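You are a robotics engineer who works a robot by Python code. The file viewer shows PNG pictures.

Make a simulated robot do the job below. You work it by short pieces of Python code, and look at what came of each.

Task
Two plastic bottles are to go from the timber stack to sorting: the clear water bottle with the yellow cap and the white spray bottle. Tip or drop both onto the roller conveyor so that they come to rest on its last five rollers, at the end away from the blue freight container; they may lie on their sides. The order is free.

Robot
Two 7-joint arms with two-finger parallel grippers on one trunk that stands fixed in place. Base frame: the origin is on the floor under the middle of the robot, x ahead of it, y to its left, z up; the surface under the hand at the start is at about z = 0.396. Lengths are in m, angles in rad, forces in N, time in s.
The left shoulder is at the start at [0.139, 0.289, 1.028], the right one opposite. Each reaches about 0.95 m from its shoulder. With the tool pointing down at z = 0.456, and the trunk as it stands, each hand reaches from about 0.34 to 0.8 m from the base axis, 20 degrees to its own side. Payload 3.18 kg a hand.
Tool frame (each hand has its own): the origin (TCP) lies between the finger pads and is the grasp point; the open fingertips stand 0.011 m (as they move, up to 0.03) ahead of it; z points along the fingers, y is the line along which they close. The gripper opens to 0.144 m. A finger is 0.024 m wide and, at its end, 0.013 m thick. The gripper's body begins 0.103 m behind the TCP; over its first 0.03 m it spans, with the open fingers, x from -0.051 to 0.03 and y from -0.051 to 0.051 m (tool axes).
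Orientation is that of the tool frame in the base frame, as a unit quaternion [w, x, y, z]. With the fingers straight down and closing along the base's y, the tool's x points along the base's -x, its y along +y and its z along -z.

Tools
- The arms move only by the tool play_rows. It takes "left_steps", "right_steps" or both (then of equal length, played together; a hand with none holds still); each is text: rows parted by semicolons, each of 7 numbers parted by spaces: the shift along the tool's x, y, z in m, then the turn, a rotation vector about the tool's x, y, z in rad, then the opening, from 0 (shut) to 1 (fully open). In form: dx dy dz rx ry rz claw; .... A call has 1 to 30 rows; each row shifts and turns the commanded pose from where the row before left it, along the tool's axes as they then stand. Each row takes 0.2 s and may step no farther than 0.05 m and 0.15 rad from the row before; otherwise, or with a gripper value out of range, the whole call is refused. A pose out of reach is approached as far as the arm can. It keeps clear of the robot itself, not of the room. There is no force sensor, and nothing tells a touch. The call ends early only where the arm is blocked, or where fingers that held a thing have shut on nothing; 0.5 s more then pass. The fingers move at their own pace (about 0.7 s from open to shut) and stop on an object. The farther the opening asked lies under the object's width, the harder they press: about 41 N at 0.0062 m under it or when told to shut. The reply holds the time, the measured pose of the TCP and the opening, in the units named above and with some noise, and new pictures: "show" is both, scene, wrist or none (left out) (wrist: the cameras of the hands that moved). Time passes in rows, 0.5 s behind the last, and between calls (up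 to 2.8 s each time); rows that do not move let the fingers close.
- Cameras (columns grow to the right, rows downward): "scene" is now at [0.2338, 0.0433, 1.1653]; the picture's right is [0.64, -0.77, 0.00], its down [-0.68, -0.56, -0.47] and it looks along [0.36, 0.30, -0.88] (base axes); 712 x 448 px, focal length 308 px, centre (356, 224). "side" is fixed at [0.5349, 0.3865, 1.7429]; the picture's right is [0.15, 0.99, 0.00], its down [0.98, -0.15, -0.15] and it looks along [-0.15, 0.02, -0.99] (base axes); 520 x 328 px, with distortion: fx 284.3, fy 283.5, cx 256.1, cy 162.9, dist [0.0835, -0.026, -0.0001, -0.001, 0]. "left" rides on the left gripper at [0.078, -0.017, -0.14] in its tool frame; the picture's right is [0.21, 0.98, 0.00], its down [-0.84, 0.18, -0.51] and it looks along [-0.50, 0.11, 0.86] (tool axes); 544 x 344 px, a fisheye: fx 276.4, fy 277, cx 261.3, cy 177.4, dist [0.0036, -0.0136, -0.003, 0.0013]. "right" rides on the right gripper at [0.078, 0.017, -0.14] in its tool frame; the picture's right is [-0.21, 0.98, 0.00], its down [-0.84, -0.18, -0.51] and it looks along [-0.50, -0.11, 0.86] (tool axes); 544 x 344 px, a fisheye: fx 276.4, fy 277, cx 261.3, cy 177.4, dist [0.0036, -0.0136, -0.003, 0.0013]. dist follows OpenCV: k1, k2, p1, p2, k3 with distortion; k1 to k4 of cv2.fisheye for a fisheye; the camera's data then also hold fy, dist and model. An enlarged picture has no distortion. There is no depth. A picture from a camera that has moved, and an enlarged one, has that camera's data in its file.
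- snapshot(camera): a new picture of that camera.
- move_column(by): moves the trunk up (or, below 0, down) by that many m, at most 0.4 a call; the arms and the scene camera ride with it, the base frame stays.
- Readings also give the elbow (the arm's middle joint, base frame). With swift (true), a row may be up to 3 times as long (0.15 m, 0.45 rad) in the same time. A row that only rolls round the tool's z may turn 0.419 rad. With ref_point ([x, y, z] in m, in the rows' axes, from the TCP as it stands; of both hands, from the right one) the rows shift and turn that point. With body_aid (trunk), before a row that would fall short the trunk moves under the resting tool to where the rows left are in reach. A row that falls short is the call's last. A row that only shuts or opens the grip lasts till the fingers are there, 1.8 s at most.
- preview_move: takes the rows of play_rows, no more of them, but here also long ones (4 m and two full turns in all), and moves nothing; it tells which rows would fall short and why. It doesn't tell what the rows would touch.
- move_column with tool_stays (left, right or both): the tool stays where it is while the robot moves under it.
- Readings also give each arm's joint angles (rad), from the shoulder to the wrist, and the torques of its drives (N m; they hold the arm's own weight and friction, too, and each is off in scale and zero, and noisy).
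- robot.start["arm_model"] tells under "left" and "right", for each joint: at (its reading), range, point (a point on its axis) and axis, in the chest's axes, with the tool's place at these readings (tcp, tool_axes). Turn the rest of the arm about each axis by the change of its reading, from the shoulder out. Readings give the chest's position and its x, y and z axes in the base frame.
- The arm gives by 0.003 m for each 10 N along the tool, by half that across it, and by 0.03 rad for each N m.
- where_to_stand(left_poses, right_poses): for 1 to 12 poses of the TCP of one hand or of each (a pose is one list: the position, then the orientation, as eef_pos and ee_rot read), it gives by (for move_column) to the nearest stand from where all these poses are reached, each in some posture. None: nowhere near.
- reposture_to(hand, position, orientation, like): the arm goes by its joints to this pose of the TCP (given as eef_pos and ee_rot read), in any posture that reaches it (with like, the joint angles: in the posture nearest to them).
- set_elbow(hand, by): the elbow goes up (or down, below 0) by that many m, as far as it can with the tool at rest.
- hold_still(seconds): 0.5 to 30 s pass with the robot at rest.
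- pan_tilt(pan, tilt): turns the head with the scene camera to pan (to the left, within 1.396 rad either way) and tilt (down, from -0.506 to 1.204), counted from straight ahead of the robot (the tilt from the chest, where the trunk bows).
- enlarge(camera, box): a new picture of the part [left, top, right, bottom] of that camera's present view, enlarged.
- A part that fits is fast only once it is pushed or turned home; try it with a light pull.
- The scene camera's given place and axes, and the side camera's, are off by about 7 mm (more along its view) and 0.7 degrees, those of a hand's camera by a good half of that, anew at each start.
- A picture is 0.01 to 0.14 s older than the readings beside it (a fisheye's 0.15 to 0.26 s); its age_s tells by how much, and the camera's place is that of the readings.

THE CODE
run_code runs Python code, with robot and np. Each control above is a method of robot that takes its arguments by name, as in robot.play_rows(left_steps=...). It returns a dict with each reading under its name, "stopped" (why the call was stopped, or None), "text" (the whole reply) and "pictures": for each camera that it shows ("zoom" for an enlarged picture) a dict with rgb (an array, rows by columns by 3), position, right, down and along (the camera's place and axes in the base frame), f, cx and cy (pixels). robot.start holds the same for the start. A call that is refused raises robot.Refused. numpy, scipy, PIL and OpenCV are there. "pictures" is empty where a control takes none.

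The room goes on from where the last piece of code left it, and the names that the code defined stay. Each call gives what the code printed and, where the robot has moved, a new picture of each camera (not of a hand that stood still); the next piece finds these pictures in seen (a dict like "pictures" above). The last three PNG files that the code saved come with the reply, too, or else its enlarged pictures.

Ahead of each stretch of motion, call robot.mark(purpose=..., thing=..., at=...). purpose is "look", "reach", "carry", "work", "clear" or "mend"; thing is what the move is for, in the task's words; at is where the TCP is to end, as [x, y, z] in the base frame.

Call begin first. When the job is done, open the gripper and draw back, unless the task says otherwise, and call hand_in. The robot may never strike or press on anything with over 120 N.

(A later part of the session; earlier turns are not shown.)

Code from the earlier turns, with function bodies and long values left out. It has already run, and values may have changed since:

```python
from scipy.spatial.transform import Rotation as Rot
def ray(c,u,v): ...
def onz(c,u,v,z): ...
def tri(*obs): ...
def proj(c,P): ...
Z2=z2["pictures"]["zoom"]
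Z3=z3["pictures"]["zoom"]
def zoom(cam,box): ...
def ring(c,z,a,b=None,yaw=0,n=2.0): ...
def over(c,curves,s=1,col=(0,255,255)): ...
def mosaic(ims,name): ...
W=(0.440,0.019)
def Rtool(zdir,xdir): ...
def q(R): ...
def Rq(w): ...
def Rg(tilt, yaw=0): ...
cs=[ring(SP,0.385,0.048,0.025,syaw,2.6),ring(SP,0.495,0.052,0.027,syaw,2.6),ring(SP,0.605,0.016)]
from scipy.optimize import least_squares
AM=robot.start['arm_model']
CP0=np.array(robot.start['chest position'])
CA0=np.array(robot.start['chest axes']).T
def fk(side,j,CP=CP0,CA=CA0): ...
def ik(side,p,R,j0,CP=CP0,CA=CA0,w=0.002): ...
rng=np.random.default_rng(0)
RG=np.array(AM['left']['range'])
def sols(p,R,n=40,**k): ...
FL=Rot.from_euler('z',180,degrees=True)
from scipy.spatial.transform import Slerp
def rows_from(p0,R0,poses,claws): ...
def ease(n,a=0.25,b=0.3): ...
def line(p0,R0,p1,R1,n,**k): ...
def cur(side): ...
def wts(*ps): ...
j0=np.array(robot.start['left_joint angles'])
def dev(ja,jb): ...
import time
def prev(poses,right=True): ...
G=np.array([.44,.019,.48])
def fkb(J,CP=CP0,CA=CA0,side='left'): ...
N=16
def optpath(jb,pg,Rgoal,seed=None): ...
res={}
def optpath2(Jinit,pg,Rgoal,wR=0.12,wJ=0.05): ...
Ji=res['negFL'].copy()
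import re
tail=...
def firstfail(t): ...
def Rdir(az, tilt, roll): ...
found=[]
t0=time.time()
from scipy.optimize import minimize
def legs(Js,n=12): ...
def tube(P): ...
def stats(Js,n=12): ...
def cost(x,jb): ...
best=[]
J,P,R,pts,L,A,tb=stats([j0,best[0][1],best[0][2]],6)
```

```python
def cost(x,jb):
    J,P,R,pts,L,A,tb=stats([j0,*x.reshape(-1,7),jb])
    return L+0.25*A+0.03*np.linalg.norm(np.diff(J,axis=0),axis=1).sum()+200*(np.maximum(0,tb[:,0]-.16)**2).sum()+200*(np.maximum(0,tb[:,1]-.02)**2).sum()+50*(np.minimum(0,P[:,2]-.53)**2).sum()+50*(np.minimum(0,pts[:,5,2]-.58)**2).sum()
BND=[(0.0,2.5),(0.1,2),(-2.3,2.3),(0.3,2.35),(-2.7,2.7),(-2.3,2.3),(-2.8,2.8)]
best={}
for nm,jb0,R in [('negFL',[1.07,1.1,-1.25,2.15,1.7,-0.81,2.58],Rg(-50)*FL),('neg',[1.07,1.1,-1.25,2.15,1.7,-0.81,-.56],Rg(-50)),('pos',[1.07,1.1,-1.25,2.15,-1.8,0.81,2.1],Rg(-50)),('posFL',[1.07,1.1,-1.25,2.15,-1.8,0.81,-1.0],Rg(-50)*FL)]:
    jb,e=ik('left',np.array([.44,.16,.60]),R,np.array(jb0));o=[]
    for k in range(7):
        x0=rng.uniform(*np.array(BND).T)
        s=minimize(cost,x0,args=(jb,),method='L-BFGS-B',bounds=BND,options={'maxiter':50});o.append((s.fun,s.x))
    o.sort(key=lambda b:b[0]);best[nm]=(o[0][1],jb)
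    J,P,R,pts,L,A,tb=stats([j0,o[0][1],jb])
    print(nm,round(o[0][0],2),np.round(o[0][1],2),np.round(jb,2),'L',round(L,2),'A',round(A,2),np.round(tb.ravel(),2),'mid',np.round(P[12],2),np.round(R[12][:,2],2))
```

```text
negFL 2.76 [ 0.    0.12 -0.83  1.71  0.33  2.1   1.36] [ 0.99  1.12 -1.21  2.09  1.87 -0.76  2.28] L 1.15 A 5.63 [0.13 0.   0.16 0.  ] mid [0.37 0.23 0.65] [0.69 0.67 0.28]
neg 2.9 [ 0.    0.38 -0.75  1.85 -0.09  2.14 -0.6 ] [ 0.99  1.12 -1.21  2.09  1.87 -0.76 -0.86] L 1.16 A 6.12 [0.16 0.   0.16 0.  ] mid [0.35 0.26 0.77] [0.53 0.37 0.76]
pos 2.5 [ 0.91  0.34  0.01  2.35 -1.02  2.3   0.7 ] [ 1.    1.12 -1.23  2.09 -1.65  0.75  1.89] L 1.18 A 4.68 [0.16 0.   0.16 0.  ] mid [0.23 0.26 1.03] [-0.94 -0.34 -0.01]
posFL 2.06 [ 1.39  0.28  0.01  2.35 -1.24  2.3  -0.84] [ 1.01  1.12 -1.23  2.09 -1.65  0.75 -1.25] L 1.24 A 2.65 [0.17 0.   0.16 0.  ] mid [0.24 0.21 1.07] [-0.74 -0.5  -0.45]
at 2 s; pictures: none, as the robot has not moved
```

```python
PG=np.array([.44,.13,.575]);RGW=Rg(-50)
def cost2(x):
    J,P,R,pts,L,A,tb=stats([j0,*x.reshape(-1,7)])
    L+=np.linalg.norm(P[-1]-PG);A+=(Rot.from_matrix(R[-1])*RGW.inv()).magnitude()
    body=np.minimum(0,np.hypot(pts[:,5,0],pts[:,5,1])-0.40)
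    body2=np.minimum(0,P[:,0]-0.33)
    return L+0.25*A+0.03*np.linalg.norm(np.diff(J,axis=0),axis=1).sum()+200*(np.maximum(0,tb[:,0]-.17)**2).sum()+200*(np.maximum(0,tb[:,1]-.02)**2).sum()+50*(np.minimum(0,P[:,2]-.53)**2).sum()+50*(np.minimum(0,pts[:,5,2]-.58)**2).sum()+50*(body**2).sum()+50*(body2**2).sum()+50*(np.minimum(0,P[:,1]-.22)**2).sum()
BE=[(0.0,2.5),(0.2,2),(-2.3,-0.3),(0.6,2.35),(0.0,2.5),(-1.5,-0.3),(-2.0,1.0)]
out={}
for nm,B in (('one',BE),('two',BND+BE)):
    o=[]
    for k in range(8):
        x0=rng.uniform(*np.array(B).T)
        s=minimize(cost2,x0,method='L-BFGS-B',bounds=B,options={'maxiter':70});o.append((s.fun,s.x))
    o.sort(key=lambda b:b[0]);out[nm]=o
    for c,x in o[:3]:
        J,P,R,pts,L,A,tb=stats([j0,*x.reshape(-1,7)])
        print(nm,round(c,2),np.round(x,2),'L',round(L,2),'A',round(A,2),np.round(tb.ravel(),2),'\n    mid',np.round(P[12],2),np.round(R[12][:,2],2),'end',np.round(P[-1],2),np.round(R[-1][:,2],2))
```

```text
one 3.83 [ 2.17  0.98 -0.3   0.6   2.5  -0.3   0.75] L 1.0 A 3.15 [0.17 0.  ] 
    mid [0.67 0.89 1.46] [0.59 0.36 0.73] end [0.67 0.89 1.46] [0.59 0.36 0.73]
one 3.83 [ 2.17  0.98 -0.3   0.6   2.5  -0.3   0.75] L 1.0 A 3.15 [0.17 0.  ] 
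    mid [0.67 0.89 1.46] [0.59 0.36 0.73] end [0.67 0.89 1.46] [0.59 0.36 0.73]
one 3.83 [ 2.17  0.98 -0.3   0.6   2.5  -0.3   0.75] L 1.0 A 3.15 [0.17 0.  ] 
    mid [0.67 0.89 1.46] [0.59 0.36 0.73] end [0.67 0.89 1.46] [0.59 0.36 0.73]
two 2.65 [ 0.47  0.1   0.02  1.37 -0.48  2.3  -0.12  0.    1.01 -0.34  2.35  0.14
 -0.3   0.3 ] L 0.83 A 5.18 [0.11 0.   0.13 0.  ] 
    mid [0.48 0.4  0.82] [-0.1   0.24  0.97] end [0.5  0.22 0.68] [ 0.74 -0.58 -0.35]
two 2.65 [ 0.47  0.1   0.02  1.37 -0.48  2.3  -0.12  0.    1.01 -0.34  2.35  0.14
 -0.3   0.3 ] L 0.83 A 5.18 [0.11 0.   0.13 0.  ] 
    mid [0.48 0.4  0.82] [-0.1   0.24  0.97] end [0.5  0.22 0.68] [ 0.74 -0.58 -0.35]
two 2.65 [ 0.47  0.1   0.02  1.37 -0.49  2.3  -0.12  0.    1.01 -0.34  2.35  0.14
 -0.3   0.3 ] L 0.83 A 5.18 [0.11 0.   0.13 0.  ] 
    mid [0.48 0.4  0.82] [-0.09  0.24  0.97] end [0.5  0.22 0.68] [ 0.74 -0.58 -0.35]
at 2 s; pictures: none, as the robot has not moved
```

```python
BE=[(0.3,2.5),(0.2,2),(-2.3,-0.6),(0.6,2.25),(1.2,2.5),(-1.5,-0.6),(-2.0,1.0)]
B=BND+BE;B[1]=(0.2,2)
x0=np.clip(out['two'][0][1],*np.array(B).T)
s=minimize(cost2,x0,method='L-BFGS-B',bounds=B,options={'maxiter':100})
JM,JE=s.x.reshape(2,7)
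J,P,R,pts,L,A,tb=stats([j0,JM,JE],8);print(np.round(JM,2),np.round(JE,2),L,A,tb)
for i in range(17): print(np.round(P[i],2),'z',np.round(R[i][:,2],2),'x',np.round(R[i][:,0],1),'el',np.round(pts[i,3],2),'wr',np.round(pts[i,5],2))
```

```text
[ 0.49  0.2  -0.27  1.39 -0.32  2.3  -0.37] [ 0.34  1.17 -0.6   2.25  1.2  -0.6  -0.42] 1.0369339027548659 5.710128134946427 [[0.1464 0.    ]
 [0.1715 0.    ]]
[0.38 0.57 0.84] z [-0.  0. -1.] x [-1.  0.  0.] el [0.5  0.27 0.99] wr [0.38 0.57 1.09]
[0.35 0.6  0.86] z [-0.29  0.14 -0.95] x [-0.9  0.1  0.3] el [0.49 0.28 0.93] wr [0.43 0.56 1.1 ]
[0.34 0.62 0.9 ] z [-0.55  0.29 -0.78] x [-0.8  0.1  0.6] el [0.47 0.29 0.87] wr [0.48 0.55 1.1 ]
[0.35 0.62 0.94] z [-0.75  0.42 -0.51] x [-0.5  0.1  0.9] el [0.44 0.3  0.82] wr [0.54 0.52 1.07]
[0.38 0.61 0.97] z [-0.84  0.52 -0.16] x [-0.2  0.   1. ] el [0.4  0.31 0.78] wr [0.59 0.48 1.01]
[0.42 0.57 0.98] z [-0.79  0.57  0.22] x [ 0.2 -0.1  1. ] el [0.36 0.32 0.74] wr [0.62 0.43 0.92]
[0.47 0.52 0.96] z [-0.61  0.55  0.56] x [ 0.5 -0.2  0.8] el [0.31 0.33 0.71] wr [0.62 0.38 0.81]
[0.5  0.44 0.9 ] z [-0.33  0.46  0.82] x [ 0.7 -0.4  0.5] el [0.25 0.34 0.68] wr [0.58 0.33 0.69]
[0.5  0.36 0.82] z [-0.    0.3   0.95] x [ 0.8 -0.6  0.2] el [0.18 0.35 0.67] wr [0.5  0.29 0.58]
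[0.54 0.35 0.85] z [0.17 0.14 0.98] x [ 0.9 -0.5 -0.1] el [0.18 0.39 0.68] wr [0.5  0.32 0.6 ]
[0.58 0.33 0.86] z [ 0.37 -0.02  0.93] x [ 0.8 -0.4 -0.3] el [0.17 0.43 0.69] wr [0.49 0.34 0.63]
[0.62 0.31 0.86] z [ 0.57 -0.18  0.8 ] x [ 0.7 -0.3 -0.6] el [0.16 0.47 0.71] wr [0.47 0.36 0.65]
[0.64 0.28 0.83] z [ 0.73 -0.34  0.59] x [ 0.6 -0.2 -0.8] el [0.16 0.51 0.74] wr [0.46 0.37 0.68]
[0.64 0.25 0.78] z [ 0.81 -0.5   0.31] x [ 0.4  0.  -0.9] el [0.15 0.54 0.76] wr [0.44 0.37 0.7 ]
[0.62 0.22 0.72] z [ 0.79 -0.62 -0.03] x [ 0.1  0.2 -1. ] el [0.15 0.57 0.79] wr [0.42 0.38 0.73]
[0.56 0.21 0.65] z [ 0.63 -0.68 -0.37] x [-0.   0.5 -0.9] el [0.15 0.6  0.83] wr [0.4  0.38 0.75]
[0.46 0.22 0.6 ] z [ 0.38 -0.65 -0.66] x [-0.1  0.7 -0.7] el [0.15 0.62 0.87] wr [0.37 0.38 0.77]
at 2 s; pictures: none, as the robot has not moved
```

```python
robot.mark(purpose="reach",thing="clear water bottle with the yellow cap",at=[.44,.019,.48])
for jj in (JM,JE):
    p,R,_=fk('left',jj)
    try:
        st=robot.reposture_to(hand="left",position=[float(v) for v in p],orientation=q(R),like=[float(v) for v in jj]);print(st['text'].split('right_eef')[0],st['stopped'])
        if st['stopped'] or np.abs(np.array(st['left_joint angles'])-jj).max()>0.5: break
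    except robot.Refused as e: print('refused',e);break
```

```text
refused it found no way there; nothing moved
at 2 s; pictures: scene, side
```

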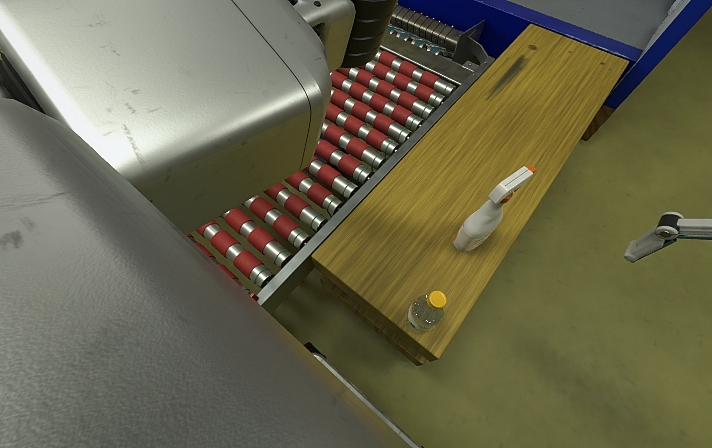

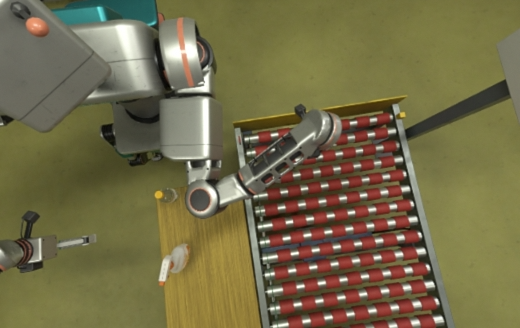

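```python
def pv(rows):
    try: return robot.preview_move(left_steps=rows)['text'][:190]
    except robot.Refused as e: return 'REF '+str(e)
for nm,row,n in [('roll+','0 0 0 0 0 0.25 1',10),('roll-','0 0 0 0 0 -0.25 1',10),('+x','-0.03 0 0 0 0 0 1',10),('-x','0.03 0 0 0 0 0 1',6),('+y','0 0.03 0 0 0 0 1',10),('-y','0 -0.03 0 0 0 0 1',10),('down','0 0 0.04 0 0 0 1',10),('tilt+y','0 0 0 -0.15 0 0 1',10),('tilt+x','0 0 0 0 -0.15 0 1',10)]:
    print(nm,pv(';'.join([row]*n)))
for s in np.linspace(0,1,6):
    p,R,_=fk('left',j0+(JM-j0)*s);print(s,wts((p,R)))
```

```text
roll+ every row is in reach
roll- every row is in reach
+x every row is in reach
-x every row is in reach
+y every row is in reach
-y left hand would fall short: row 2, 3, 4, 5, 6, 7, 8, 9, 10 (row 2: the arm would meet the robot's body; short by 0.01 m and 0.0 rad; the last pose is in reach with the trunk moved by 0.05 m;
down left hand would fall short: row 4 (row 4: the arm would meet the robot's body; short by 0.005 m and 0.0 rad; another posture of the arm reaches the last pose; with body_aid the robot looks f
tilt+y left hand would fall short: row 3, 4, 5, 6, 7, 8, 9, 10 (row 3: the arm would meet the robot's body; short by 0.0 m and 0.105 rad; another posture of the arm reaches the last pose; with body
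tilt+x every row is in reach
0.0 by: 0.0
0.2 by: 0.0
0.4 by: 0.0
0.6000000000000001 by: 0.0
0.8 by: 0.0
1.0 by: -0.1
at 2 s; pictures: scene, side
```

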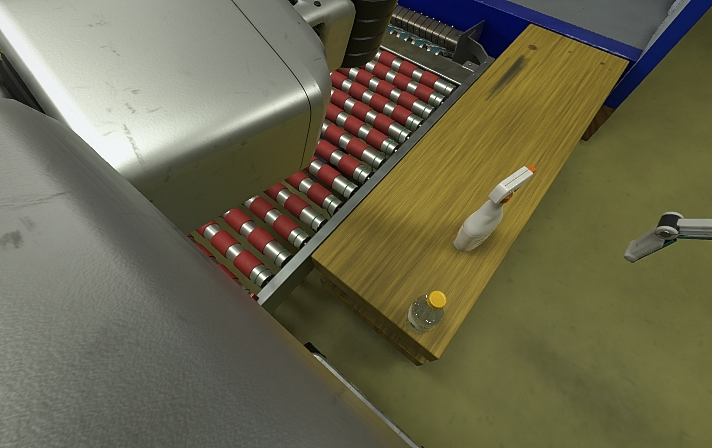

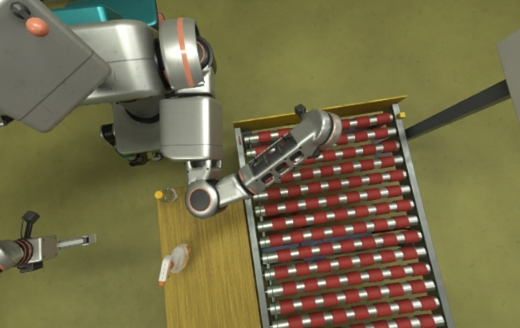

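```python
cands=[]
for j2min,j6max in ((0.5,2.3),(0.8,2.3),(0.6,1.9)):
    B=BND+BE;B[1]=(j2min,2);B[5]=(-2.3,j6max)
    x0=np.clip(np.r_[JM,JE],*np.array(B).T)
    s=minimize(cost2,x0,method='L-BFGS-B',bounds=B,options={'maxiter':100})
    a,b=s.x.reshape(2,7);cands.append((a,b))
    J,P,R,pts,L,A,tb=stats([j0,a,b],4);print(np.round(a,2),np.round(b,2),L,A,tb.ravel())
    for i in range(1,9): print(np.round(P[i],2),'z',np.round(R[i][:,2],2),'el',np.round(pts[i,3],2),'wr',np.round(pts[i,5],2),wts((P[i],Rot.from_matrix(R[i]))))
```

```text
[ 0.36  0.5  -0.4   1.54 -0.05  2.3  -0.41] [ 0.37  1.13 -0.6   2.22  1.2  -0.6  -0.4 ] 1.0311418512599335 5.588686615668494 [0.1728 0.     0.1732 0.    ]
[0.33 0.64 0.91] z [-0.53  0.34 -0.77] el [0.46 0.32 0.86] wr [0.46 0.56 1.11] by: 0.0
[0.36 0.64 0.99] z [-0.81  0.58 -0.13] el [0.38 0.37 0.77] wr [0.56 0.49 1.02] by: 0.0
[0.45 0.56 0.97] z [-0.54  0.58  0.61] el [0.27 0.41 0.71] wr [0.59 0.41 0.82] by: 0.0
[0.47 0.43 0.81] z [0.15 0.3  0.94] el [0.14 0.45 0.7 ] wr [0.44 0.36 0.57] by: 0.0
[0.56 0.36 0.84] z [ 0.49 -0.05  0.87] el [0.14 0.5  0.73] wr [0.44 0.37 0.63] by: 0.0
[0.62 0.29 0.8 ] z [ 0.77 -0.39  0.5 ] el [0.15 0.54 0.77] wr [0.43 0.38 0.68] by: 0.0
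[0.6  0.22 0.7 ] z [ 0.77 -0.64 -0.08] el [0.15 0.58 0.81] wr [0.41 0.38 0.72] by: 0.0
[0.49 0.22 0.61] z [ 0.41 -0.65 -0.64] el [0.15 0.61 0.86] wr [0.38 0.38 0.77] by: 0.0
[ 0.2   0.8  -0.18  1.3   0.44  2.3  -0.15] [ 0.52  0.95 -0.6   2.03  1.2  -0.6  -0.36] 1.1013059693264593 5.604567888125745 [0.1749 0.     0.1759 0.    ]
[0.32 0.68 0.89] z [-0.51  0.34 -0.79] el [0.45 0.35 0.85] wr [0.45 0.59 1.09] by: 0.0
[0.34 0.73 0.95] z [-0.8   0.58 -0.16] el [0.35 0.42 0.76] wr [0.54 0.58 0.99] by: 0.0
[0.41 0.72 0.93] z [-0.53  0.62  0.58] el [0.22 0.49 0.73] wr [0.55 0.57 0.78] by: 0.0
[0.43 0.7  0.8 ] z [0.22 0.42 0.88] el [0.11 0.55 0.77] wr [0.38 0.59 0.57] by: -0.1
[0.59 0.58 0.8 ] z [0.64 0.19 0.74] el [0.13 0.55 0.78] wr [0.42 0.54 0.62] by: 0.0
[0.68 0.44 0.76] z [ 0.91 -0.14  0.39] el [0.15 0.56 0.78] wr [0.45 0.48 0.66] by: 0.0
[0.68 0.3  0.68] z [ 0.87 -0.48 -0.09] el [0.17 0.57 0.79] wr [0.46 0.42 0.7 ] by: 0.0
[0.58 0.22 0.61] z [ 0.54 -0.63 -0.56] el [0.18 0.57 0.8 ] wr [0.45 0.37 0.75] by: 0.0
[ 0.    0.6  -0.56  1.85  0.71  1.9  -0.5 ] [ 0.37  1.1  -0.6   2.06  1.8  -0.6  -0.93] 1.0508083243070976 6.069807117460104 [0.1814 0.     0.1244 0.    ]
[0.32 0.66 0.91] z [-0.5   0.48 -0.72] el [0.45 0.33 0.84] wr [0.44 0.54 1.1 ] by: 0.0
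[0.37 0.66 0.99] z [-0.6   0.8  -0.02] el [0.33 0.38 0.73] wr [0.53 0.46 0.99] by: 0.0
[0.48 0.58 0.91] z [-0.06  0.83  0.55] el [0.18 0.43 0.69] wr [0.5  0.37 0.77] by: 0.0
[0.44 0.44 0.68] z [0.71 0.57 0.42] el [0.03 0.48 0.74] wr [0.26 0.3  0.57] by: 0.0
[0.54 0.37 0.68] z [0.94 0.16 0.3 ] el [0.07 0.52 0.75] wr [0.3  0.33 0.6 ] by: 0.0
[0.58 0.29 0.65] z [ 0.96 -0.28  0.03] el [0.1  0.55 0.78] wr [0.34 0.36 0.64] by: 0.0
[0.56 0.23 0.61] z [ 0.73 -0.62 -0.29] el [0.13 0.58 0.81] wr [0.37 0.39 0.68] by: 0.0
[0.47 0.22 0.59] z [ 0.3  -0.77 -0.57] el [0.15 0.61 0.85] wr [0.4  0.41 0.73] by: 0.0
at 2 s; pictures: scene, side
```

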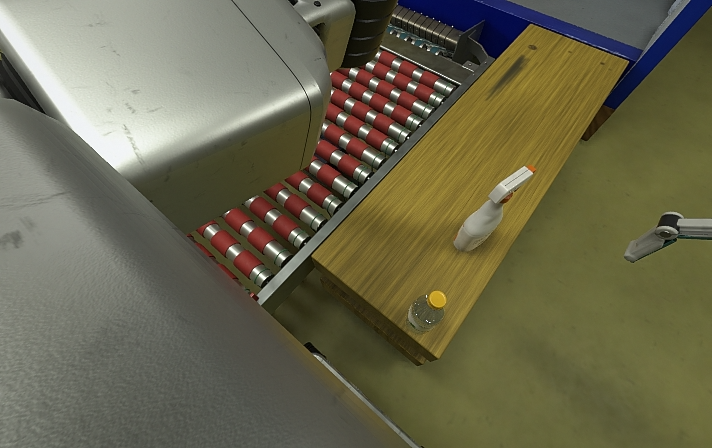

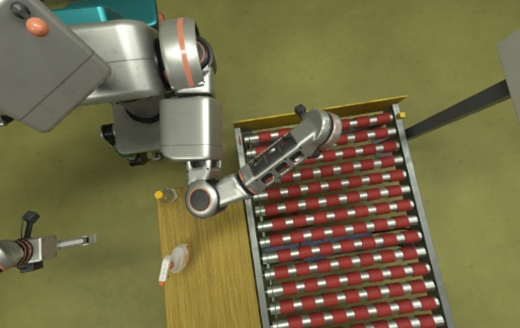

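```python
def repo(jj):
    global st
    p,R,_=fk('left',jj)
    try:
        st=robot.reposture_to(hand="left",position=[float(v) for v in p],orientation=q(R),like=[float(v) for v in jj]);print(st['text'].split('right_eef')[0],st['stopped']);return True
    except robot.Refused as e: print('refused',e);return False
robot.mark(purpose="reach",thing="clear water bottle with the yellow cap",at=[.44,.019,.48])
for a,b in (cands[0],cands[2]):
    if repo(a):
        if not st['stopped'] and np.abs(np.array(st['left_joint angles'])-a).max()<0.5: repo(b)
        break
```

```text
refused it found no way there; nothing moved
refused it found no way there; nothing moved
at 2 s; pictures: scene, side
```

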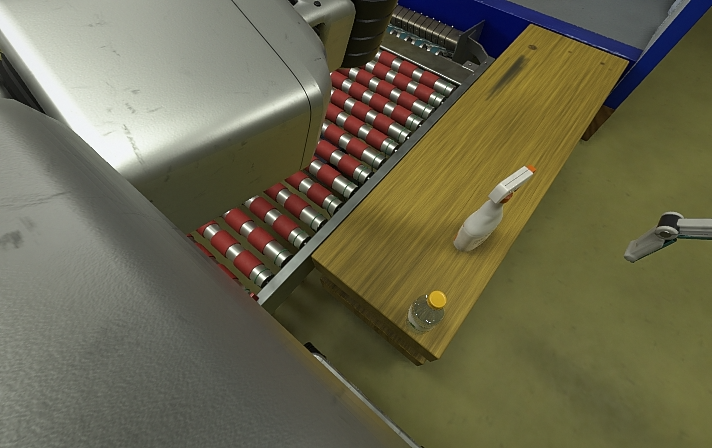

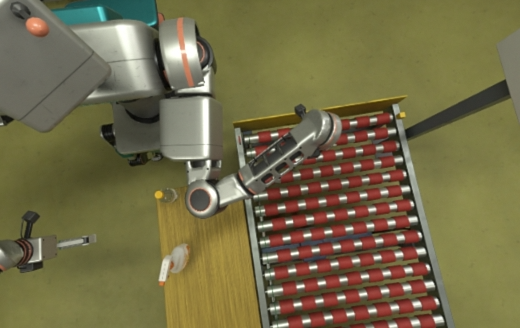

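```python
AX={s:np.array(AM[s]['axis'])/np.linalg.norm(AM[s]['axis'],axis=1)[:,None] for s in AM}
KK={s:[np.array([[0,-a[2],a[1]],[a[2],0,-a[0]],[-a[1],a[0],0]]) for a in AX[s]] for s in AM}
PT={s:np.array(AM[s]['point']) for s in AM}
I3=np.eye(3)
def fkj(j,side='left',CP=CP0,CA=CA0):
    m=AM[side];R=CA.copy();t=CP.copy();pts=np.zeros((7,3));ax=np.zeros((7,3))
    for i in range(7):
        p=PT[side][i];pts[i]=R@p+t;ax[i]=R@AX[side][i];K=KK[side][i];th=j[i]-m['at'][i]
        Ri=I3+np.sin(th)*K+(1-np.cos(th))*(K@K);t=R@(p-Ri@p)+t;R=R@Ri
    P=R@np.array(m['tcp'])+t
    return P,R@np.array(m['tool_axes']).T,np.vstack([np.cross(ax,P-pts).T,ax.T]),pts
def track(j,poses,side='left',it=3,**k):
    out=[];j=np.array(j,float)
    for p,R in poses:
        Rm=R.as_matrix()
        for _ in range(it):
            P,Rc,Jm,pts=fkj(j,side,**k);E=Rm@Rc.T
            e=np.r_[p-P,0.5*np.array([E[2,1]-E[1,2],E[0,2]-E[2,0],E[1,0]-E[0,1]])]
            j=np.clip(j+Jm.T@np.linalg.solve(Jm@Jm.T+1e-4*np.eye(6),e),RG[:,0],RG[:,1])
        out.append(np.r_[j,np.linalg.norm(e)])
    return np.array(out)
p0r,R0r,_=fk('right',robot.start['right_joint angles'])
print(track(robot.start['right_joint angles'],line(p0r,R0r,[.56,-.2,.82],R0r,20),'right')[-1],st['right_joint angles'])
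pl,Rl,_=fk('left',j0)
for nm,p,R in [('-y',pl+[0,-.05,0],Rl),('down',pl+[0,0,-.155],Rl),('down2',pl+[0,0,-.4],Rl),('tilt+y',pl,Rl*Rot.from_rotvec([-.345,0,0])),('tilt+x',pl,Rl*Rot.from_rotvec([0,-1.5,0])),('+x',pl+[.3,0,0],Rl),('+y',pl+[0,.3,0],Rl),('-x',pl+[-.18,0,0],Rl)]:
    T=track(j0,line(pl,Rl,p,R,25));print(nm,np.round(T[-1],2),'min j2',T[:,1].min().round(2))
for f in found[:2]:
    R=Rdir(*f[2]);ps=line(pl,Rl,f[1],R,20,a=0,b=0)+line(f[1],R,*tail[0],20,a=0,b=0);T=track(j0,ps)
    for i in range(3,40,4): print(np.round(ps[i][0],2),np.round(T[i],2))
```

```text
[ 2.1321  0.7372 -1.5855  1.9948 -2.0968  1.9407 -2.5116  0.    ] [2.143, 0.737, -1.602, 1.991, -2.082, 1.922, -2.506]
-y [ 1.87 -0.28  1.25  2.31  0.59  2.39  0.22  0.  ] min j2 -0.28
down [ 1.42 -0.19  1.39  2.17  1.07  2.49  0.32  0.  ] min j2 -0.19
down2 [ 0.83 -0.2   1.29  1.72  2.06  2.    1.18  0.  ] min j2 -0.2
tilt+y [ 1.55 -0.27  1.01  2.39  0.86  2.36  0.34  0.  ] min j2 -0.27
tilt+x [ 2.93  0.97  1.93  2.35  0.78  2.43 -1.14  0.  ] min j2 -0.14
+x [1.74 0.04 0.91 1.18 0.9  2.8  0.92 0.  ] min j2 -0.18
+y [1.81 0.7  1.22 1.09 1.   2.47 0.49 0.  ] min j2 -0.14
-x [ 2.02  0.21  1.35  2.46  0.67  2.12 -0.27  0.  ] min j2 -0.14
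Traceback (most recent call last):
  File "code25", line 30, in <module>
    for i in range(3,40,4): print(np.round(ps[i][0],2),np.round(T[i],2))
                                           ~~^^^
IndexError: list index out of range
at 2 s; pictures: none, as the robot has not moved
```

```python
def ease(n,a=0.25,b=0.3):
    t=(np.arange(n)+0.5)/n;v=np.ones(n)
    if a: v=np.minimum(v,t/a)
    if b: v=np.minimum(v,(1-t)/b)
    return np.cumsum(v)/v.sum()
def fkjb(J,CP=CP0,CA=CA0):
    m=AM['left'];n=len(J);R=np.tile(CA,(n,1,1));t=np.tile(CP,(n,1));pts=np.zeros((n,7,3));ax=np.zeros((n,7,3))
    for i in range(7):
        p=PT['left'][i];pts[:,i]=R@p+t;ax[:,i]=R@AX['left'][i];K=KK['left'][i];th=(J[:,i]-m['at'][i])[:,None,None]
        R=R@(I3+np.sin(th)*K+(1-np.cos(th))*(K@K));t=pts[:,i]-R@p
    P=R@np.array(m['tcp'])+t
    return P,R@np.array(m['tool_axes']).T,np.concatenate([np.cross(ax,P[:,None]-pts),ax],2).transpose(0,2,1),pts
def bez(X,pg,Rgoal,S):
    c1,c2,w1,w2=X[:,0:3],X[:,3:6],X[:,6:9],X[:,9:12]
    w3=(Rgoal*(Rot.from_rotvec(w2)*Rot.from_rotvec(w1)*Rl).inv()).as_rotvec()
    for s in S:
        b1,b2,b3=1-(1-s)**3,3*s*s-2*s**3,s**3
        yield pl+b1*(c1-pl)+b2*(c2-c1)+b3*(pg-c2),Rot.from_rotvec(b3*w3)*Rot.from_rotvec(b2*w2)*Rot.from_rotvec(b1*w1)*Rl
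LO=RG[:,0]+.2;HI=RG[:,1]-.2;HI[3]=2.42;LO[1]=-0.15
def evalb(X,pg,Rgoal,jgoal,ns=50):
    n=len(X);J=np.tile(j0,(n,1));L=np.zeros(n);A=np.zeros(n);Q=np.zeros(n);V=np.zeros(n);pp=pl;Rp=Rl;tr=[]
    for p,R in bez(X,pg,Rgoal,np.linspace(0,1,ns+1)[1:]):
        L+=np.linalg.norm(p-pp,axis=1);A+=(R*Rp.inv()).magnitude();pp=p;Rp=R;Rm=R.as_matrix();Jo=J
        for _ in range(2):
            P,Rc,Jm,pts=fkjb(J);E=Rm@Rc.transpose(0,2,1)
            e=np.concatenate([p-P,0.5*np.stack([E[:,2,1]-E[:,1,2],E[:,0,2]-E[:,2,0],E[:,1,0]-E[:,0,1]],1)],1)
            Jt=Jm.transpose(0,2,1);J=J+(Jt@np.linalg.solve(Jm@Jt+1e-4*np.eye(6),e[...,None]))[...,0]
        d=np.linalg.norm(J-Jo,axis=1);Q+=d
        V+=(np.maximum(0,LO-J)+np.maximum(0,J-HI)).sum(1)*.3+np.maximum(0,d-.35)+2*np.maximum(0,.54-P[:,2])+2*np.maximum(0,.58-pts[:,5,2])+2*np.maximum(0,.40-np.hypot(pts[:,5,0],pts[:,5,1]))+2*np.maximum(0,pg[1]-P[:,1])+2*np.maximum(0,.42-np.hypot(P[:,0],P[:,1]))
        tr.append(J)
    T=np.maximum(0,np.abs(J-jgoal)-np.array([.8,.8,.9,.5,.6,.5,.7])).sum(1)
    return L+.25*A+.03*Q+V+1.5*T,L,A,V,T,np.array(tr)
def cem(pg,Rgoal,jgoal,iters=25,n=300,mu=None,sc=1):
    if mu is None: mu=np.r_[.5,.6,.7,.6,.4,.65,0,0,0,0,0,0]
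    C=np.diag((np.r_[[.2]*6,[1.2]*6]*sc)**2);bb=(1e9,)
    for k in range(iters):
        X=rng.multivariate_normal(mu,C,n*(4 if k==0 else 1));c,L,A,V,T,tr=evalb(X,pg,Rgoal,jgoal);o=np.argsort(c)[:30]
        w=np.log(30.5)-np.log(np.arange(1,31));w/=w.sum();D=X[o]-mu;C=.45*C+.55*(D.T*w)@D;mu=w@X[o]
        i=o[0]
        if c[i]<bb[0]: bb=(c[i],X[i],L[i],A[i],V[i],T[i],tr[:,i])
    return bb
RES={}
for nm,R,jg in [('neg',RGW,[1,1.1,-1.2,2.1,1.85,-.8,-.8]),('negFL',RGW*FL,[1,1.1,-1.2,2.1,1.85,-.8,2.3])]:
    t0=time.time();b=cem(PG,R,np.array(jg));RES[nm]=b;print(nm,np.round([b[0],*b[2:6]],2),np.round(b[1],2),np.round(b[6][-1],2),time.time()-t0)
```

```text
neg [2.63 0.74 6.83 0.   0.  ] [ 0.5   0.91  0.85  0.56  0.19  0.73  1.45  1.   -1.36  0.72  1.82 -0.96] [ 0.67  0.92 -0.84  2.04  1.73 -0.99 -0.74] 3.8184242248535156
negFL [2.05 0.66 4.72 0.   0.  ] [ 0.52  0.78  0.72  0.5   0.32  0.64  0.74  0.03  0.01  0.7   0.22 -1.3 ] [ 0.54  0.83 -0.67  2.04  1.72 -1.14  2.43] 3.54911208152771
at 2 s; pictures: none, as the robot has not moved
```

```python
def bposes(x,pg,Rgoal,S): return [(p[0],R[0]) for p,R in bez(x[None],pg,Rgoal,S)]
def dense(ps,n=12):
    o=[]
    for a,b in zip(ps[:-1],ps[1:]): o+=line(*a,*b,n,a=0,b=0)
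    return o
ALL=[]
for nm,F,jg in [('neg',Rot.identity(),[1,1.1,-1.2,2.1,1.85,-.8,-.8]),('negFL',FL,[1,1.1,-1.2,2.1,1.85,-.8,2.3])]:
    bs=[RES[nm]]+[cem(PG,RGW*F,np.array(jg),iters=30) for k in range(3)]
    bs.sort(key=lambda b:b[0])
    for b in bs[:2]:
        ALL.append((nm,b))
        print(nm,np.round([b[0],*b[2:6]],2),np.round(b[1],2),np.round(b[6][-1],2))
        tl=[(G,RGW*F),(G+[0,0,.06],RGW*F),([.40,.42,.58],Rg(-5)*F),([.317,.85,.50],Rg(40)*F),([.317,.85,.43],Rg(40)*F)]
        T=track(b[6][-1],dense([(PG,RGW*F)]+tl));print(np.round(T[11::12],2))
        print(prev(bposes(b[1],PG,RGW*F,np.linspace(0,1,21)[1:])+tl,False)['text'][:250])
```

```text
neg [2.55 0.66 6.76 0.   0.  ] [ 0.43  0.81  0.83  0.5   0.29  0.8   1.12  0.32 -0.11  1.14  3.76 -0.93] [ 0.76  0.96 -0.97  2.04  1.74 -0.9  -0.76]
[[ 0.74  0.6  -1.07  1.76  1.47 -0.85 -0.74  0.  ]
 [ 0.79  0.66 -1.06  1.93  1.43 -0.93 -0.53  0.  ]
 [ 0.85  1.48 -1.03  2.24  1.51 -1.29 -0.4   0.  ]
 [ 0.63  1.53 -1.26  1.52  0.77 -0.95 -0.47  0.  ]
 [ 0.63  1.35 -1.27  1.29  0.69 -0.89 -0.48  0.  ]]
left hand would fall short: row 4, 23, 24, 25 (row 4: the arm would meet the robot's body; short by 0.008 m and 0.262 rad; another posture of the arm reaches the last pose; with body_aid the robot looks for a place from which the rows are in reach)
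neg [2.63 0.74 6.83 0.   0.  ] [ 0.5   0.91  0.85  0.56  0.19  0.73  1.45  1.   -1.36  0.72  1.82 -0.96] [ 0.67  0.92 -0.84  2.04  1.73 -0.99 -0.74]
[[ 0.67  0.56 -0.96  1.76  1.46 -0.94 -0.75  0.  ]
 [ 0.71  0.62 -0.95  1.93  1.44 -1.02 -0.55  0.  ]
 [ 0.72  1.47 -0.88  2.24  1.51 -1.31 -0.4   0.  ]
 [ 0.5   1.53 -1.11  1.52  0.77 -0.96 -0.47  0.  ]
 [ 0.51  1.33 -1.12  1.29  0.69 -0.91 -0.51  0.  ]]
every row is in reach
negFL [2.05 0.66 4.74 0.   0.  ] [ 0.53  0.77  0.71  0.5   0.31  0.66  0.7  -0.04  0.13  0.93  0.37 -1.48] [ 0.56  0.84 -0.69  2.04  1.72 -1.12  2.42]
[[ 0.58  0.5  -0.82  1.76  1.45 -1.06  2.37  0.  ]
 [ 0.61  0.55 -0.82  1.93  1.44 -1.15  2.57  0.  ]
 [ 0.53  1.45 -0.68  2.24  1.52 -1.35  2.74  0.  ]
 [ 0.3   1.53 -0.91  1.52  0.77 -0.96  2.66  0.  ]
 [ 0.36  1.31 -0.9   1.29  0.68 -0.93  2.57  0.  ]]
left hand would fall short: row 4, 5, 6, 7, 8, 9, 10, 11, 12, 13, 14, 15, 16, 17, 18, 19, 20, 21, 22, 23, 24, 25 (row 4: the arm would meet the robot's body; short by 0.013 m and 0.087 rad; another posture of the arm reaches the last pose; with body_
negFL [2.05 0.66 4.74 0.   0.  ] [ 0.53  0.78  0.7   0.49  0.3   0.66  0.7  -0.01  0.11  0.99  0.35 -1.58] [ 0.54  0.83 -0.66  2.04  1.72 -1.15  2.43]
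[[ 0.56  0.49 -0.8   1.76  1.45 -1.08  2.37  0.  ]
 [ 0.6   0.54 -0.8   1.93  1.44 -1.17  2.57  0.  ]
 [ 0.5   1.44 -0.64  2.24  1.52 -1.36  2.74  0.  ]
 [ 0.27  1.52 -0.87  1.52  0.77 -0.96  2.66  0.  ]
 [ 0.33  1.3  -0.86  1.29  0.68 -0.94  2.56  0.  ]]
left hand would fall short: row 4, 5, 6, 7, 8, 9, 10, 11, 12, 13, 14, 15, 16, 17, 18, 19, 20, 21, 22, 23, 24, 25 (row 4: the arm would meet the robot's body; short by 0.014 m and 0.087 rad; another posture of the arm reaches the last pose; with body_
at 2 s; pictures: scene, side
```

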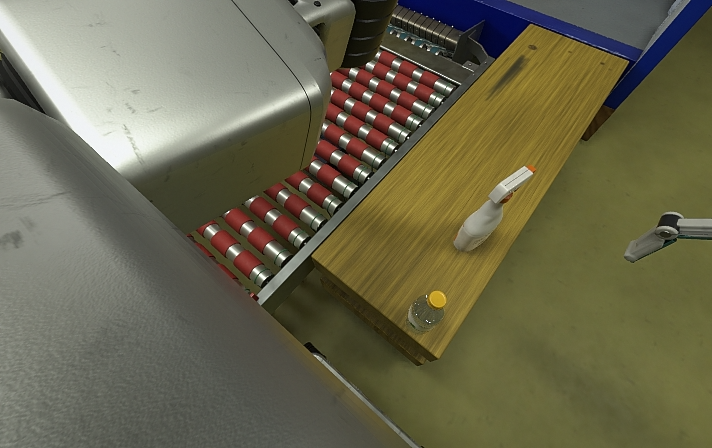

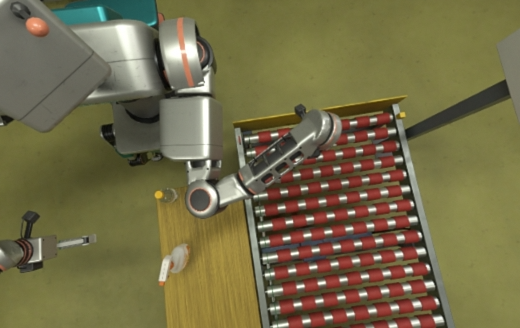

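```python
for nm,b in ALL[:3]:
    print(nm,[tuple(np.round(b[6][i][:2],2).tolist()) for i in range(1,22,2)])
print([wts(([.709,.031,.465],Rg(-t,-18)*FL)) for t in (50,55,60)])
_evalb=evalb if '_evalb' not in globals() else _evalb
def evalb(X,pg,Rgoal,jgoal,ns=50):
    c,L,A,V,T,tr=_evalb(X,pg,Rgoal,jgoal,ns)
    v=np.maximum(0,np.interp(tr[:,:,0],[1.2,1.85],[J2M,-0.15])-tr[:,:,1]).sum(0)*.5
    return c+v,L,A,V+v,T,tr
F=FL;RGW=Rg(-55);PG=G-0.14*RGW.apply([0,0,1]);print(PG)
jg=np.array([1,1.1,-1.2,2.1,1.85,-.8,2.3]);FLS=[]
for J2M in (0.0,0.1,0.2):
    b=cem(PG,RGW*F,jg,iters=35,mu=ALL[2][1][1],sc=.4);FLS.append(b)
    print(J2M,np.round([b[0],*b[2:6]],2),np.round(b[1],2),np.round(b[6][-1],2))
    tl=[(G,RGW*F),(G+[0,0,.06],RGW*F),([.40,.42,.56],Rg(-10)*F),([.317,.85,.50],Rg(35)*F),([.317,.85,.43],Rg(35)*F)]
    print(prev(bposes(b[1],PG,RGW*F,np.linspace(0,1,25)[1:])+tl,False)['text'][:250])
```

```text
neg [(1.75, -0.14), (1.6, -0.14), (1.44, -0.15), (1.29, -0.15), (1.13, -0.15), (0.98, -0.15), (0.82, -0.14), (0.67, -0.12), (0.51, -0.09), (0.35, -0.04), (0.19, 0.02)]
neg [(1.72, -0.15), (1.55, -0.15), (1.38, -0.15), (1.21, -0.15), (1.03, -0.14), (0.85, -0.13), (0.68, -0.1), (0.5, -0.06), (0.33, 0.01), (0.18, 0.08), (0.04, 0.17)]
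negFL [(1.76, -0.13), (1.63, -0.14), (1.49, -0.14), (1.35, -0.15), (1.2, -0.15), (1.04, -0.15), (0.88, -0.14), (0.72, -0.12), (0.56, -0.11), (0.41, -0.1), (0.25, -0.07)]
['by: -0.1', 'by: -0.1', 'by: None']
[0.44   0.1337 0.5603]
0.0 [2.13 0.74 4.75 0.   0.  ] [ 0.59  0.91  0.76  0.47  0.26  0.66  0.79 -0.06  0.27  0.68  0.56 -1.46] [ 0.5   0.82 -0.65  1.95  1.85 -1.08  2.22]
every row is in reach
0.1 [2.21 0.8  4.8  0.   0.  ] [ 0.66  0.96  0.8   0.46  0.28  0.67  0.73 -0.08  0.41  0.76  0.72 -1.54] [ 0.52  0.84 -0.68  1.95  1.85 -1.06  2.21]
every row is in reach
0.2 [2.28 0.86 4.85 0.   0.  ] [ 0.75  1.01  0.83  0.45  0.24  0.65  0.7  -0.11  0.58  1.06  0.89 -1.9 ] [ 0.53  0.84 -0.69  1.95  1.85 -1.05  2.21]
every row is in reach
at 2 s; pictures: scene, side
```

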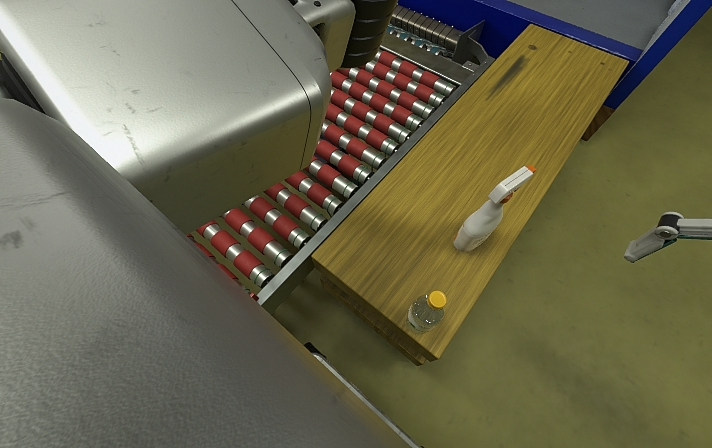

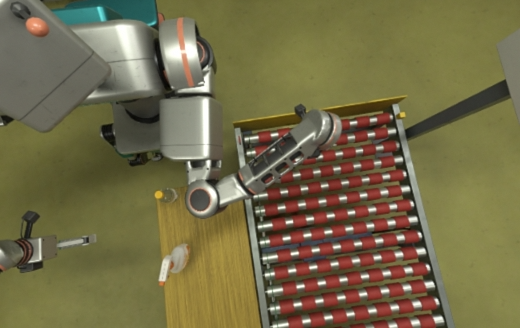

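```python
def resample(ps,n,vp=0.05,vr=0.15,**k):
    P=np.array([p for p,_ in ps]);R=Rot.concatenate([r for _,r in ps])
    d=np.maximum(np.linalg.norm(np.diff(P,axis=0),axis=1)/vp,(R[1:]*R[:-1].inv()).magnitude()/vr)+1e-9
    s=np.r_[0,np.cumsum(d)];u=np.clip(ease(n,**k)*s[-1],0,s[-1]);sl=Slerp(s,R)
    print('units',round(s[-1],1),'max step',round(np.diff(np.r_[0,u]).max(),3))
    return [(np.array([np.interp(x,s,P[:,i]) for i in range(3)]),sl(x)) for x in u]
full=bposes(FLS[0][1],PG,RGW*F,np.linspace(0,1,201))
ps=resample(full,33,a=.05,b=0)
T=track(j0,ps)
for i in range(0,33,2):
    p,R=ps[i];pts=fk('left',T[i])[2]
    print(i,np.round(p,2),'z',np.round(R.apply([0,0,1]),2),'cam',np.round(p+R.apply([.09,-.017,-.14]),2),'el',np.round(pts[3],2),'wr',np.round(pts[5],2),np.round(T[i][:7],2))
rows1=rows_from(*cur('left'),ps[:30],1);print(pv(rows1))
```

```text
units 32.0 max step 0.993
0 [0.39 0.58 0.83] z [ 0.    0.03 -1.  ] cam [0.3  0.56 0.97] el [0.5  0.27 0.97] wr [0.39 0.57 1.08] [ 1.84 -0.13  1.26  2.16  0.66  2.4   0.23]
2 [0.45 0.65 0.81] z [ 0.    0.28 -0.96] cam [0.36 0.59 0.94] el [0.46 0.3  0.86] wr [0.44 0.58 1.05] [ 1.5  -0.04  1.06  2.03  0.99  2.47  0.48]
4 [0.48 0.66 0.78] z [ 0.05  0.52 -0.85] cam [0.38 0.59 0.89] el [0.38 0.31 0.75] wr [0.47 0.53 0.99] [1.1  0.01 0.78 2.07 1.37 2.44 0.77]
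6 [0.5  0.63 0.75] z [ 0.17  0.67 -0.72] cam [0.38 0.56 0.85] el [0.27 0.32 0.69] wr [0.45 0.47 0.93] [0.76 0.04 0.56 2.2  1.71 2.24 1.06]
8 [0.5  0.59 0.73] z [ 0.33  0.73 -0.6 ] cam [0.37 0.52 0.81] el [0.18 0.31 0.66] wr [0.42 0.41 0.88] [0.47 0.03 0.39 2.32 1.95 1.93 1.3 ]
10 [0.5  0.54 0.71] z [ 0.51  0.71 -0.48] cam [0.36 0.5  0.78] el [0.08 0.31 0.67] wr [0.37 0.36 0.83] [0.2  0.05 0.24 2.4  2.1  1.58 1.5 ]
12 [0.5  0.49 0.69] z [ 0.69  0.62 -0.38] cam [0.34 0.47 0.76] el [0.   0.33 0.69] wr [0.32 0.33 0.79] [-0.03  0.1   0.11  2.42  2.15  1.23  1.67]
14 [0.49 0.44 0.68] z [ 0.83  0.47 -0.29] cam [0.34 0.45 0.74] el [-0.05  0.35  0.72] wr [0.28 0.32 0.75] [-0.2   0.18  0.02  2.4   2.12  0.91  1.82]
16 [0.48 0.39 0.66] z [ 0.93  0.28 -0.23] cam [0.34 0.43 0.73] el [-0.08  0.38  0.75] wr [0.25 0.32 0.72] [-0.31  0.26 -0.03  2.35  2.05  0.63  1.94]
18 [0.48 0.34 0.65] z [ 0.98  0.06 -0.2 ] cam [0.35 0.41 0.72] el [-0.09  0.4   0.77] wr [0.23 0.33 0.7 ] [-0.36  0.32 -0.04  2.29  1.96  0.36  2.04]
20 [0.47 0.3  0.63] z [ 0.97 -0.17 -0.19] cam [0.36 0.39 0.72] el [-0.09  0.41  0.77] wr [0.23 0.34 0.68] [-0.37  0.36 -0.03  2.24  1.87  0.08  2.13]
22 [0.46 0.26 0.62] z [ 0.9  -0.38 -0.21] cam [0.37 0.36 0.72] el [-0.08  0.43  0.77] wr [0.24 0.36 0.67] [-0.34  0.39 -0.02  2.19  1.84 -0.18  2.14]
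24 [0.46 0.23 0.61] z [ 0.78 -0.58 -0.25] cam [0.39 0.34 0.72] el [-0.05  0.47  0.77] wr [0.26 0.37 0.67] [-0.27  0.52 -0.07  2.15  1.84 -0.35  2.13]
26 [0.45 0.2  0.59] z [ 0.62 -0.72 -0.31] cam [0.41 0.3  0.72] el [-0.    0.5   0.77] wr [0.3  0.38 0.67] [-0.15  0.65 -0.16  2.11  1.81 -0.49  2.15]
28 [0.45 0.17 0.58] z [ 0.42 -0.82 -0.39] cam [0.43 0.27 0.72] el [0.05 0.53 0.77] wr [0.34 0.38 0.68] [ 0.02  0.75 -0.28  2.07  1.8  -0.67  2.18]
30 [0.44 0.15 0.57] z [ 0.21 -0.85 -0.48] cam [0.45 0.23 0.72] el [0.11 0.54 0.76] wr [0.39 0.36 0.69] [ 0.24  0.8  -0.43  2.02  1.8  -0.89  2.21]
32 [0.44 0.13 0.56] z [-0.   -0.82 -0.57] cam [0.46 0.2  0.71] el [0.17 0.53 0.76] wr [0.44 0.34 0.7 ] [ 0.46  0.79 -0.59  1.95  1.84 -1.14  2.24]
every row is in reach
at 2 s; pictures: scene, side
```

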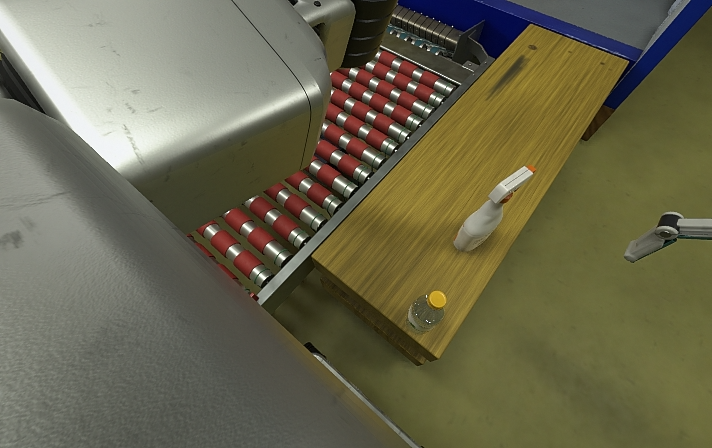

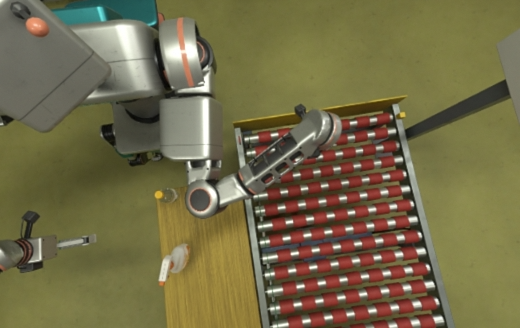

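```python
def brief(r): print(r['text'].split('right_eef')[0],'stopped:',r['stopped'],'chest',r.get('chest position'))
robot.mark(purpose="reach",thing="clear water bottle with the yellow cap",at=[.44,.019,.475])
st=robot.play_rows(left_steps=rows1);brief(st);print(ps[29][0],q(ps[29][1]))
```

```text
t: 9.7
left_eef_pos: [0.4463, 0.1609, 0.5766]
left_ee_rot: [0.321, 0.718, -0.449, 0.425]
left_opening: 0.1439
left_joint angles: [0.106, 0.749, -0.314, 2.047, 1.785, -0.813, 2.206]
left_joint torques: [5.23, 9.06, 4.58, 9.68, 0.93, 0.31, -0.11]
left_elbow: [0.0759, 0.5305, 0.761]
 stopped: None chest [0.121, -0.0002, 1.0355]
[0.4453 0.1601 0.5765] [0.32334448985401704, 0.7179682735310514, -0.4481230576515029, 0.4232677926383658]
at 10 s; pictures: scene, left, side
```

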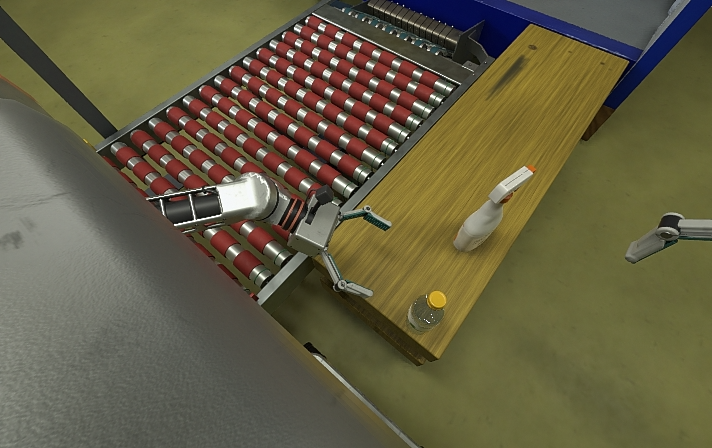

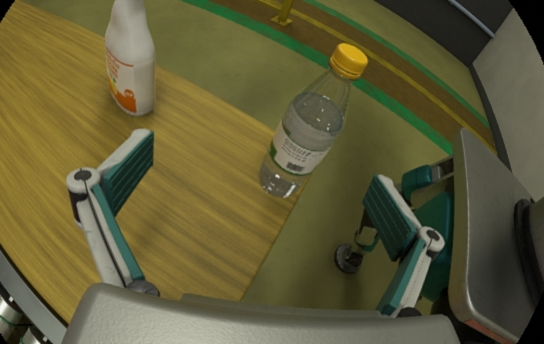

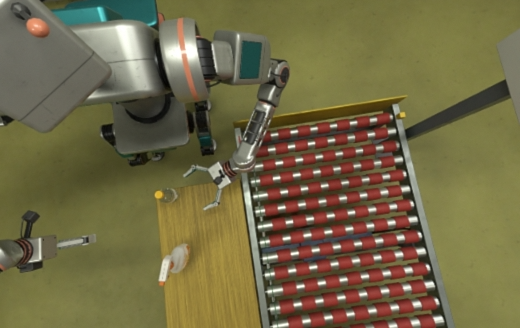

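```python
L1=seen['left']
Zf=zoom("left",[235,30,395,210]);Zg=zoom("left",[70,0,190,125])
print(tri((L1,351,54),(Z3,214,135),(Z2,289,302)))
cw=[ring(W,z,0.032) for z in (0.385,0.47,0.53)]+[ring(W,0.606,0.016)]
mosaic([over(Zf,cw,1.5),over(Zg,cs,1.5)],'a.png')
Zh=zoom("side",[225,85,420,205])
mosaic([over(Zh,[np.array([[x,.39,.396],[x,1.11,.396]]) for x in 0.211+0.0708*np.arange(6)],2)],'b.png')
```

```text
(array([0.4387, 0.0193, 0.6055]), [0.0017, 0.0023, 0.0016])
at 10 s; pictures: a.png, b.png
```

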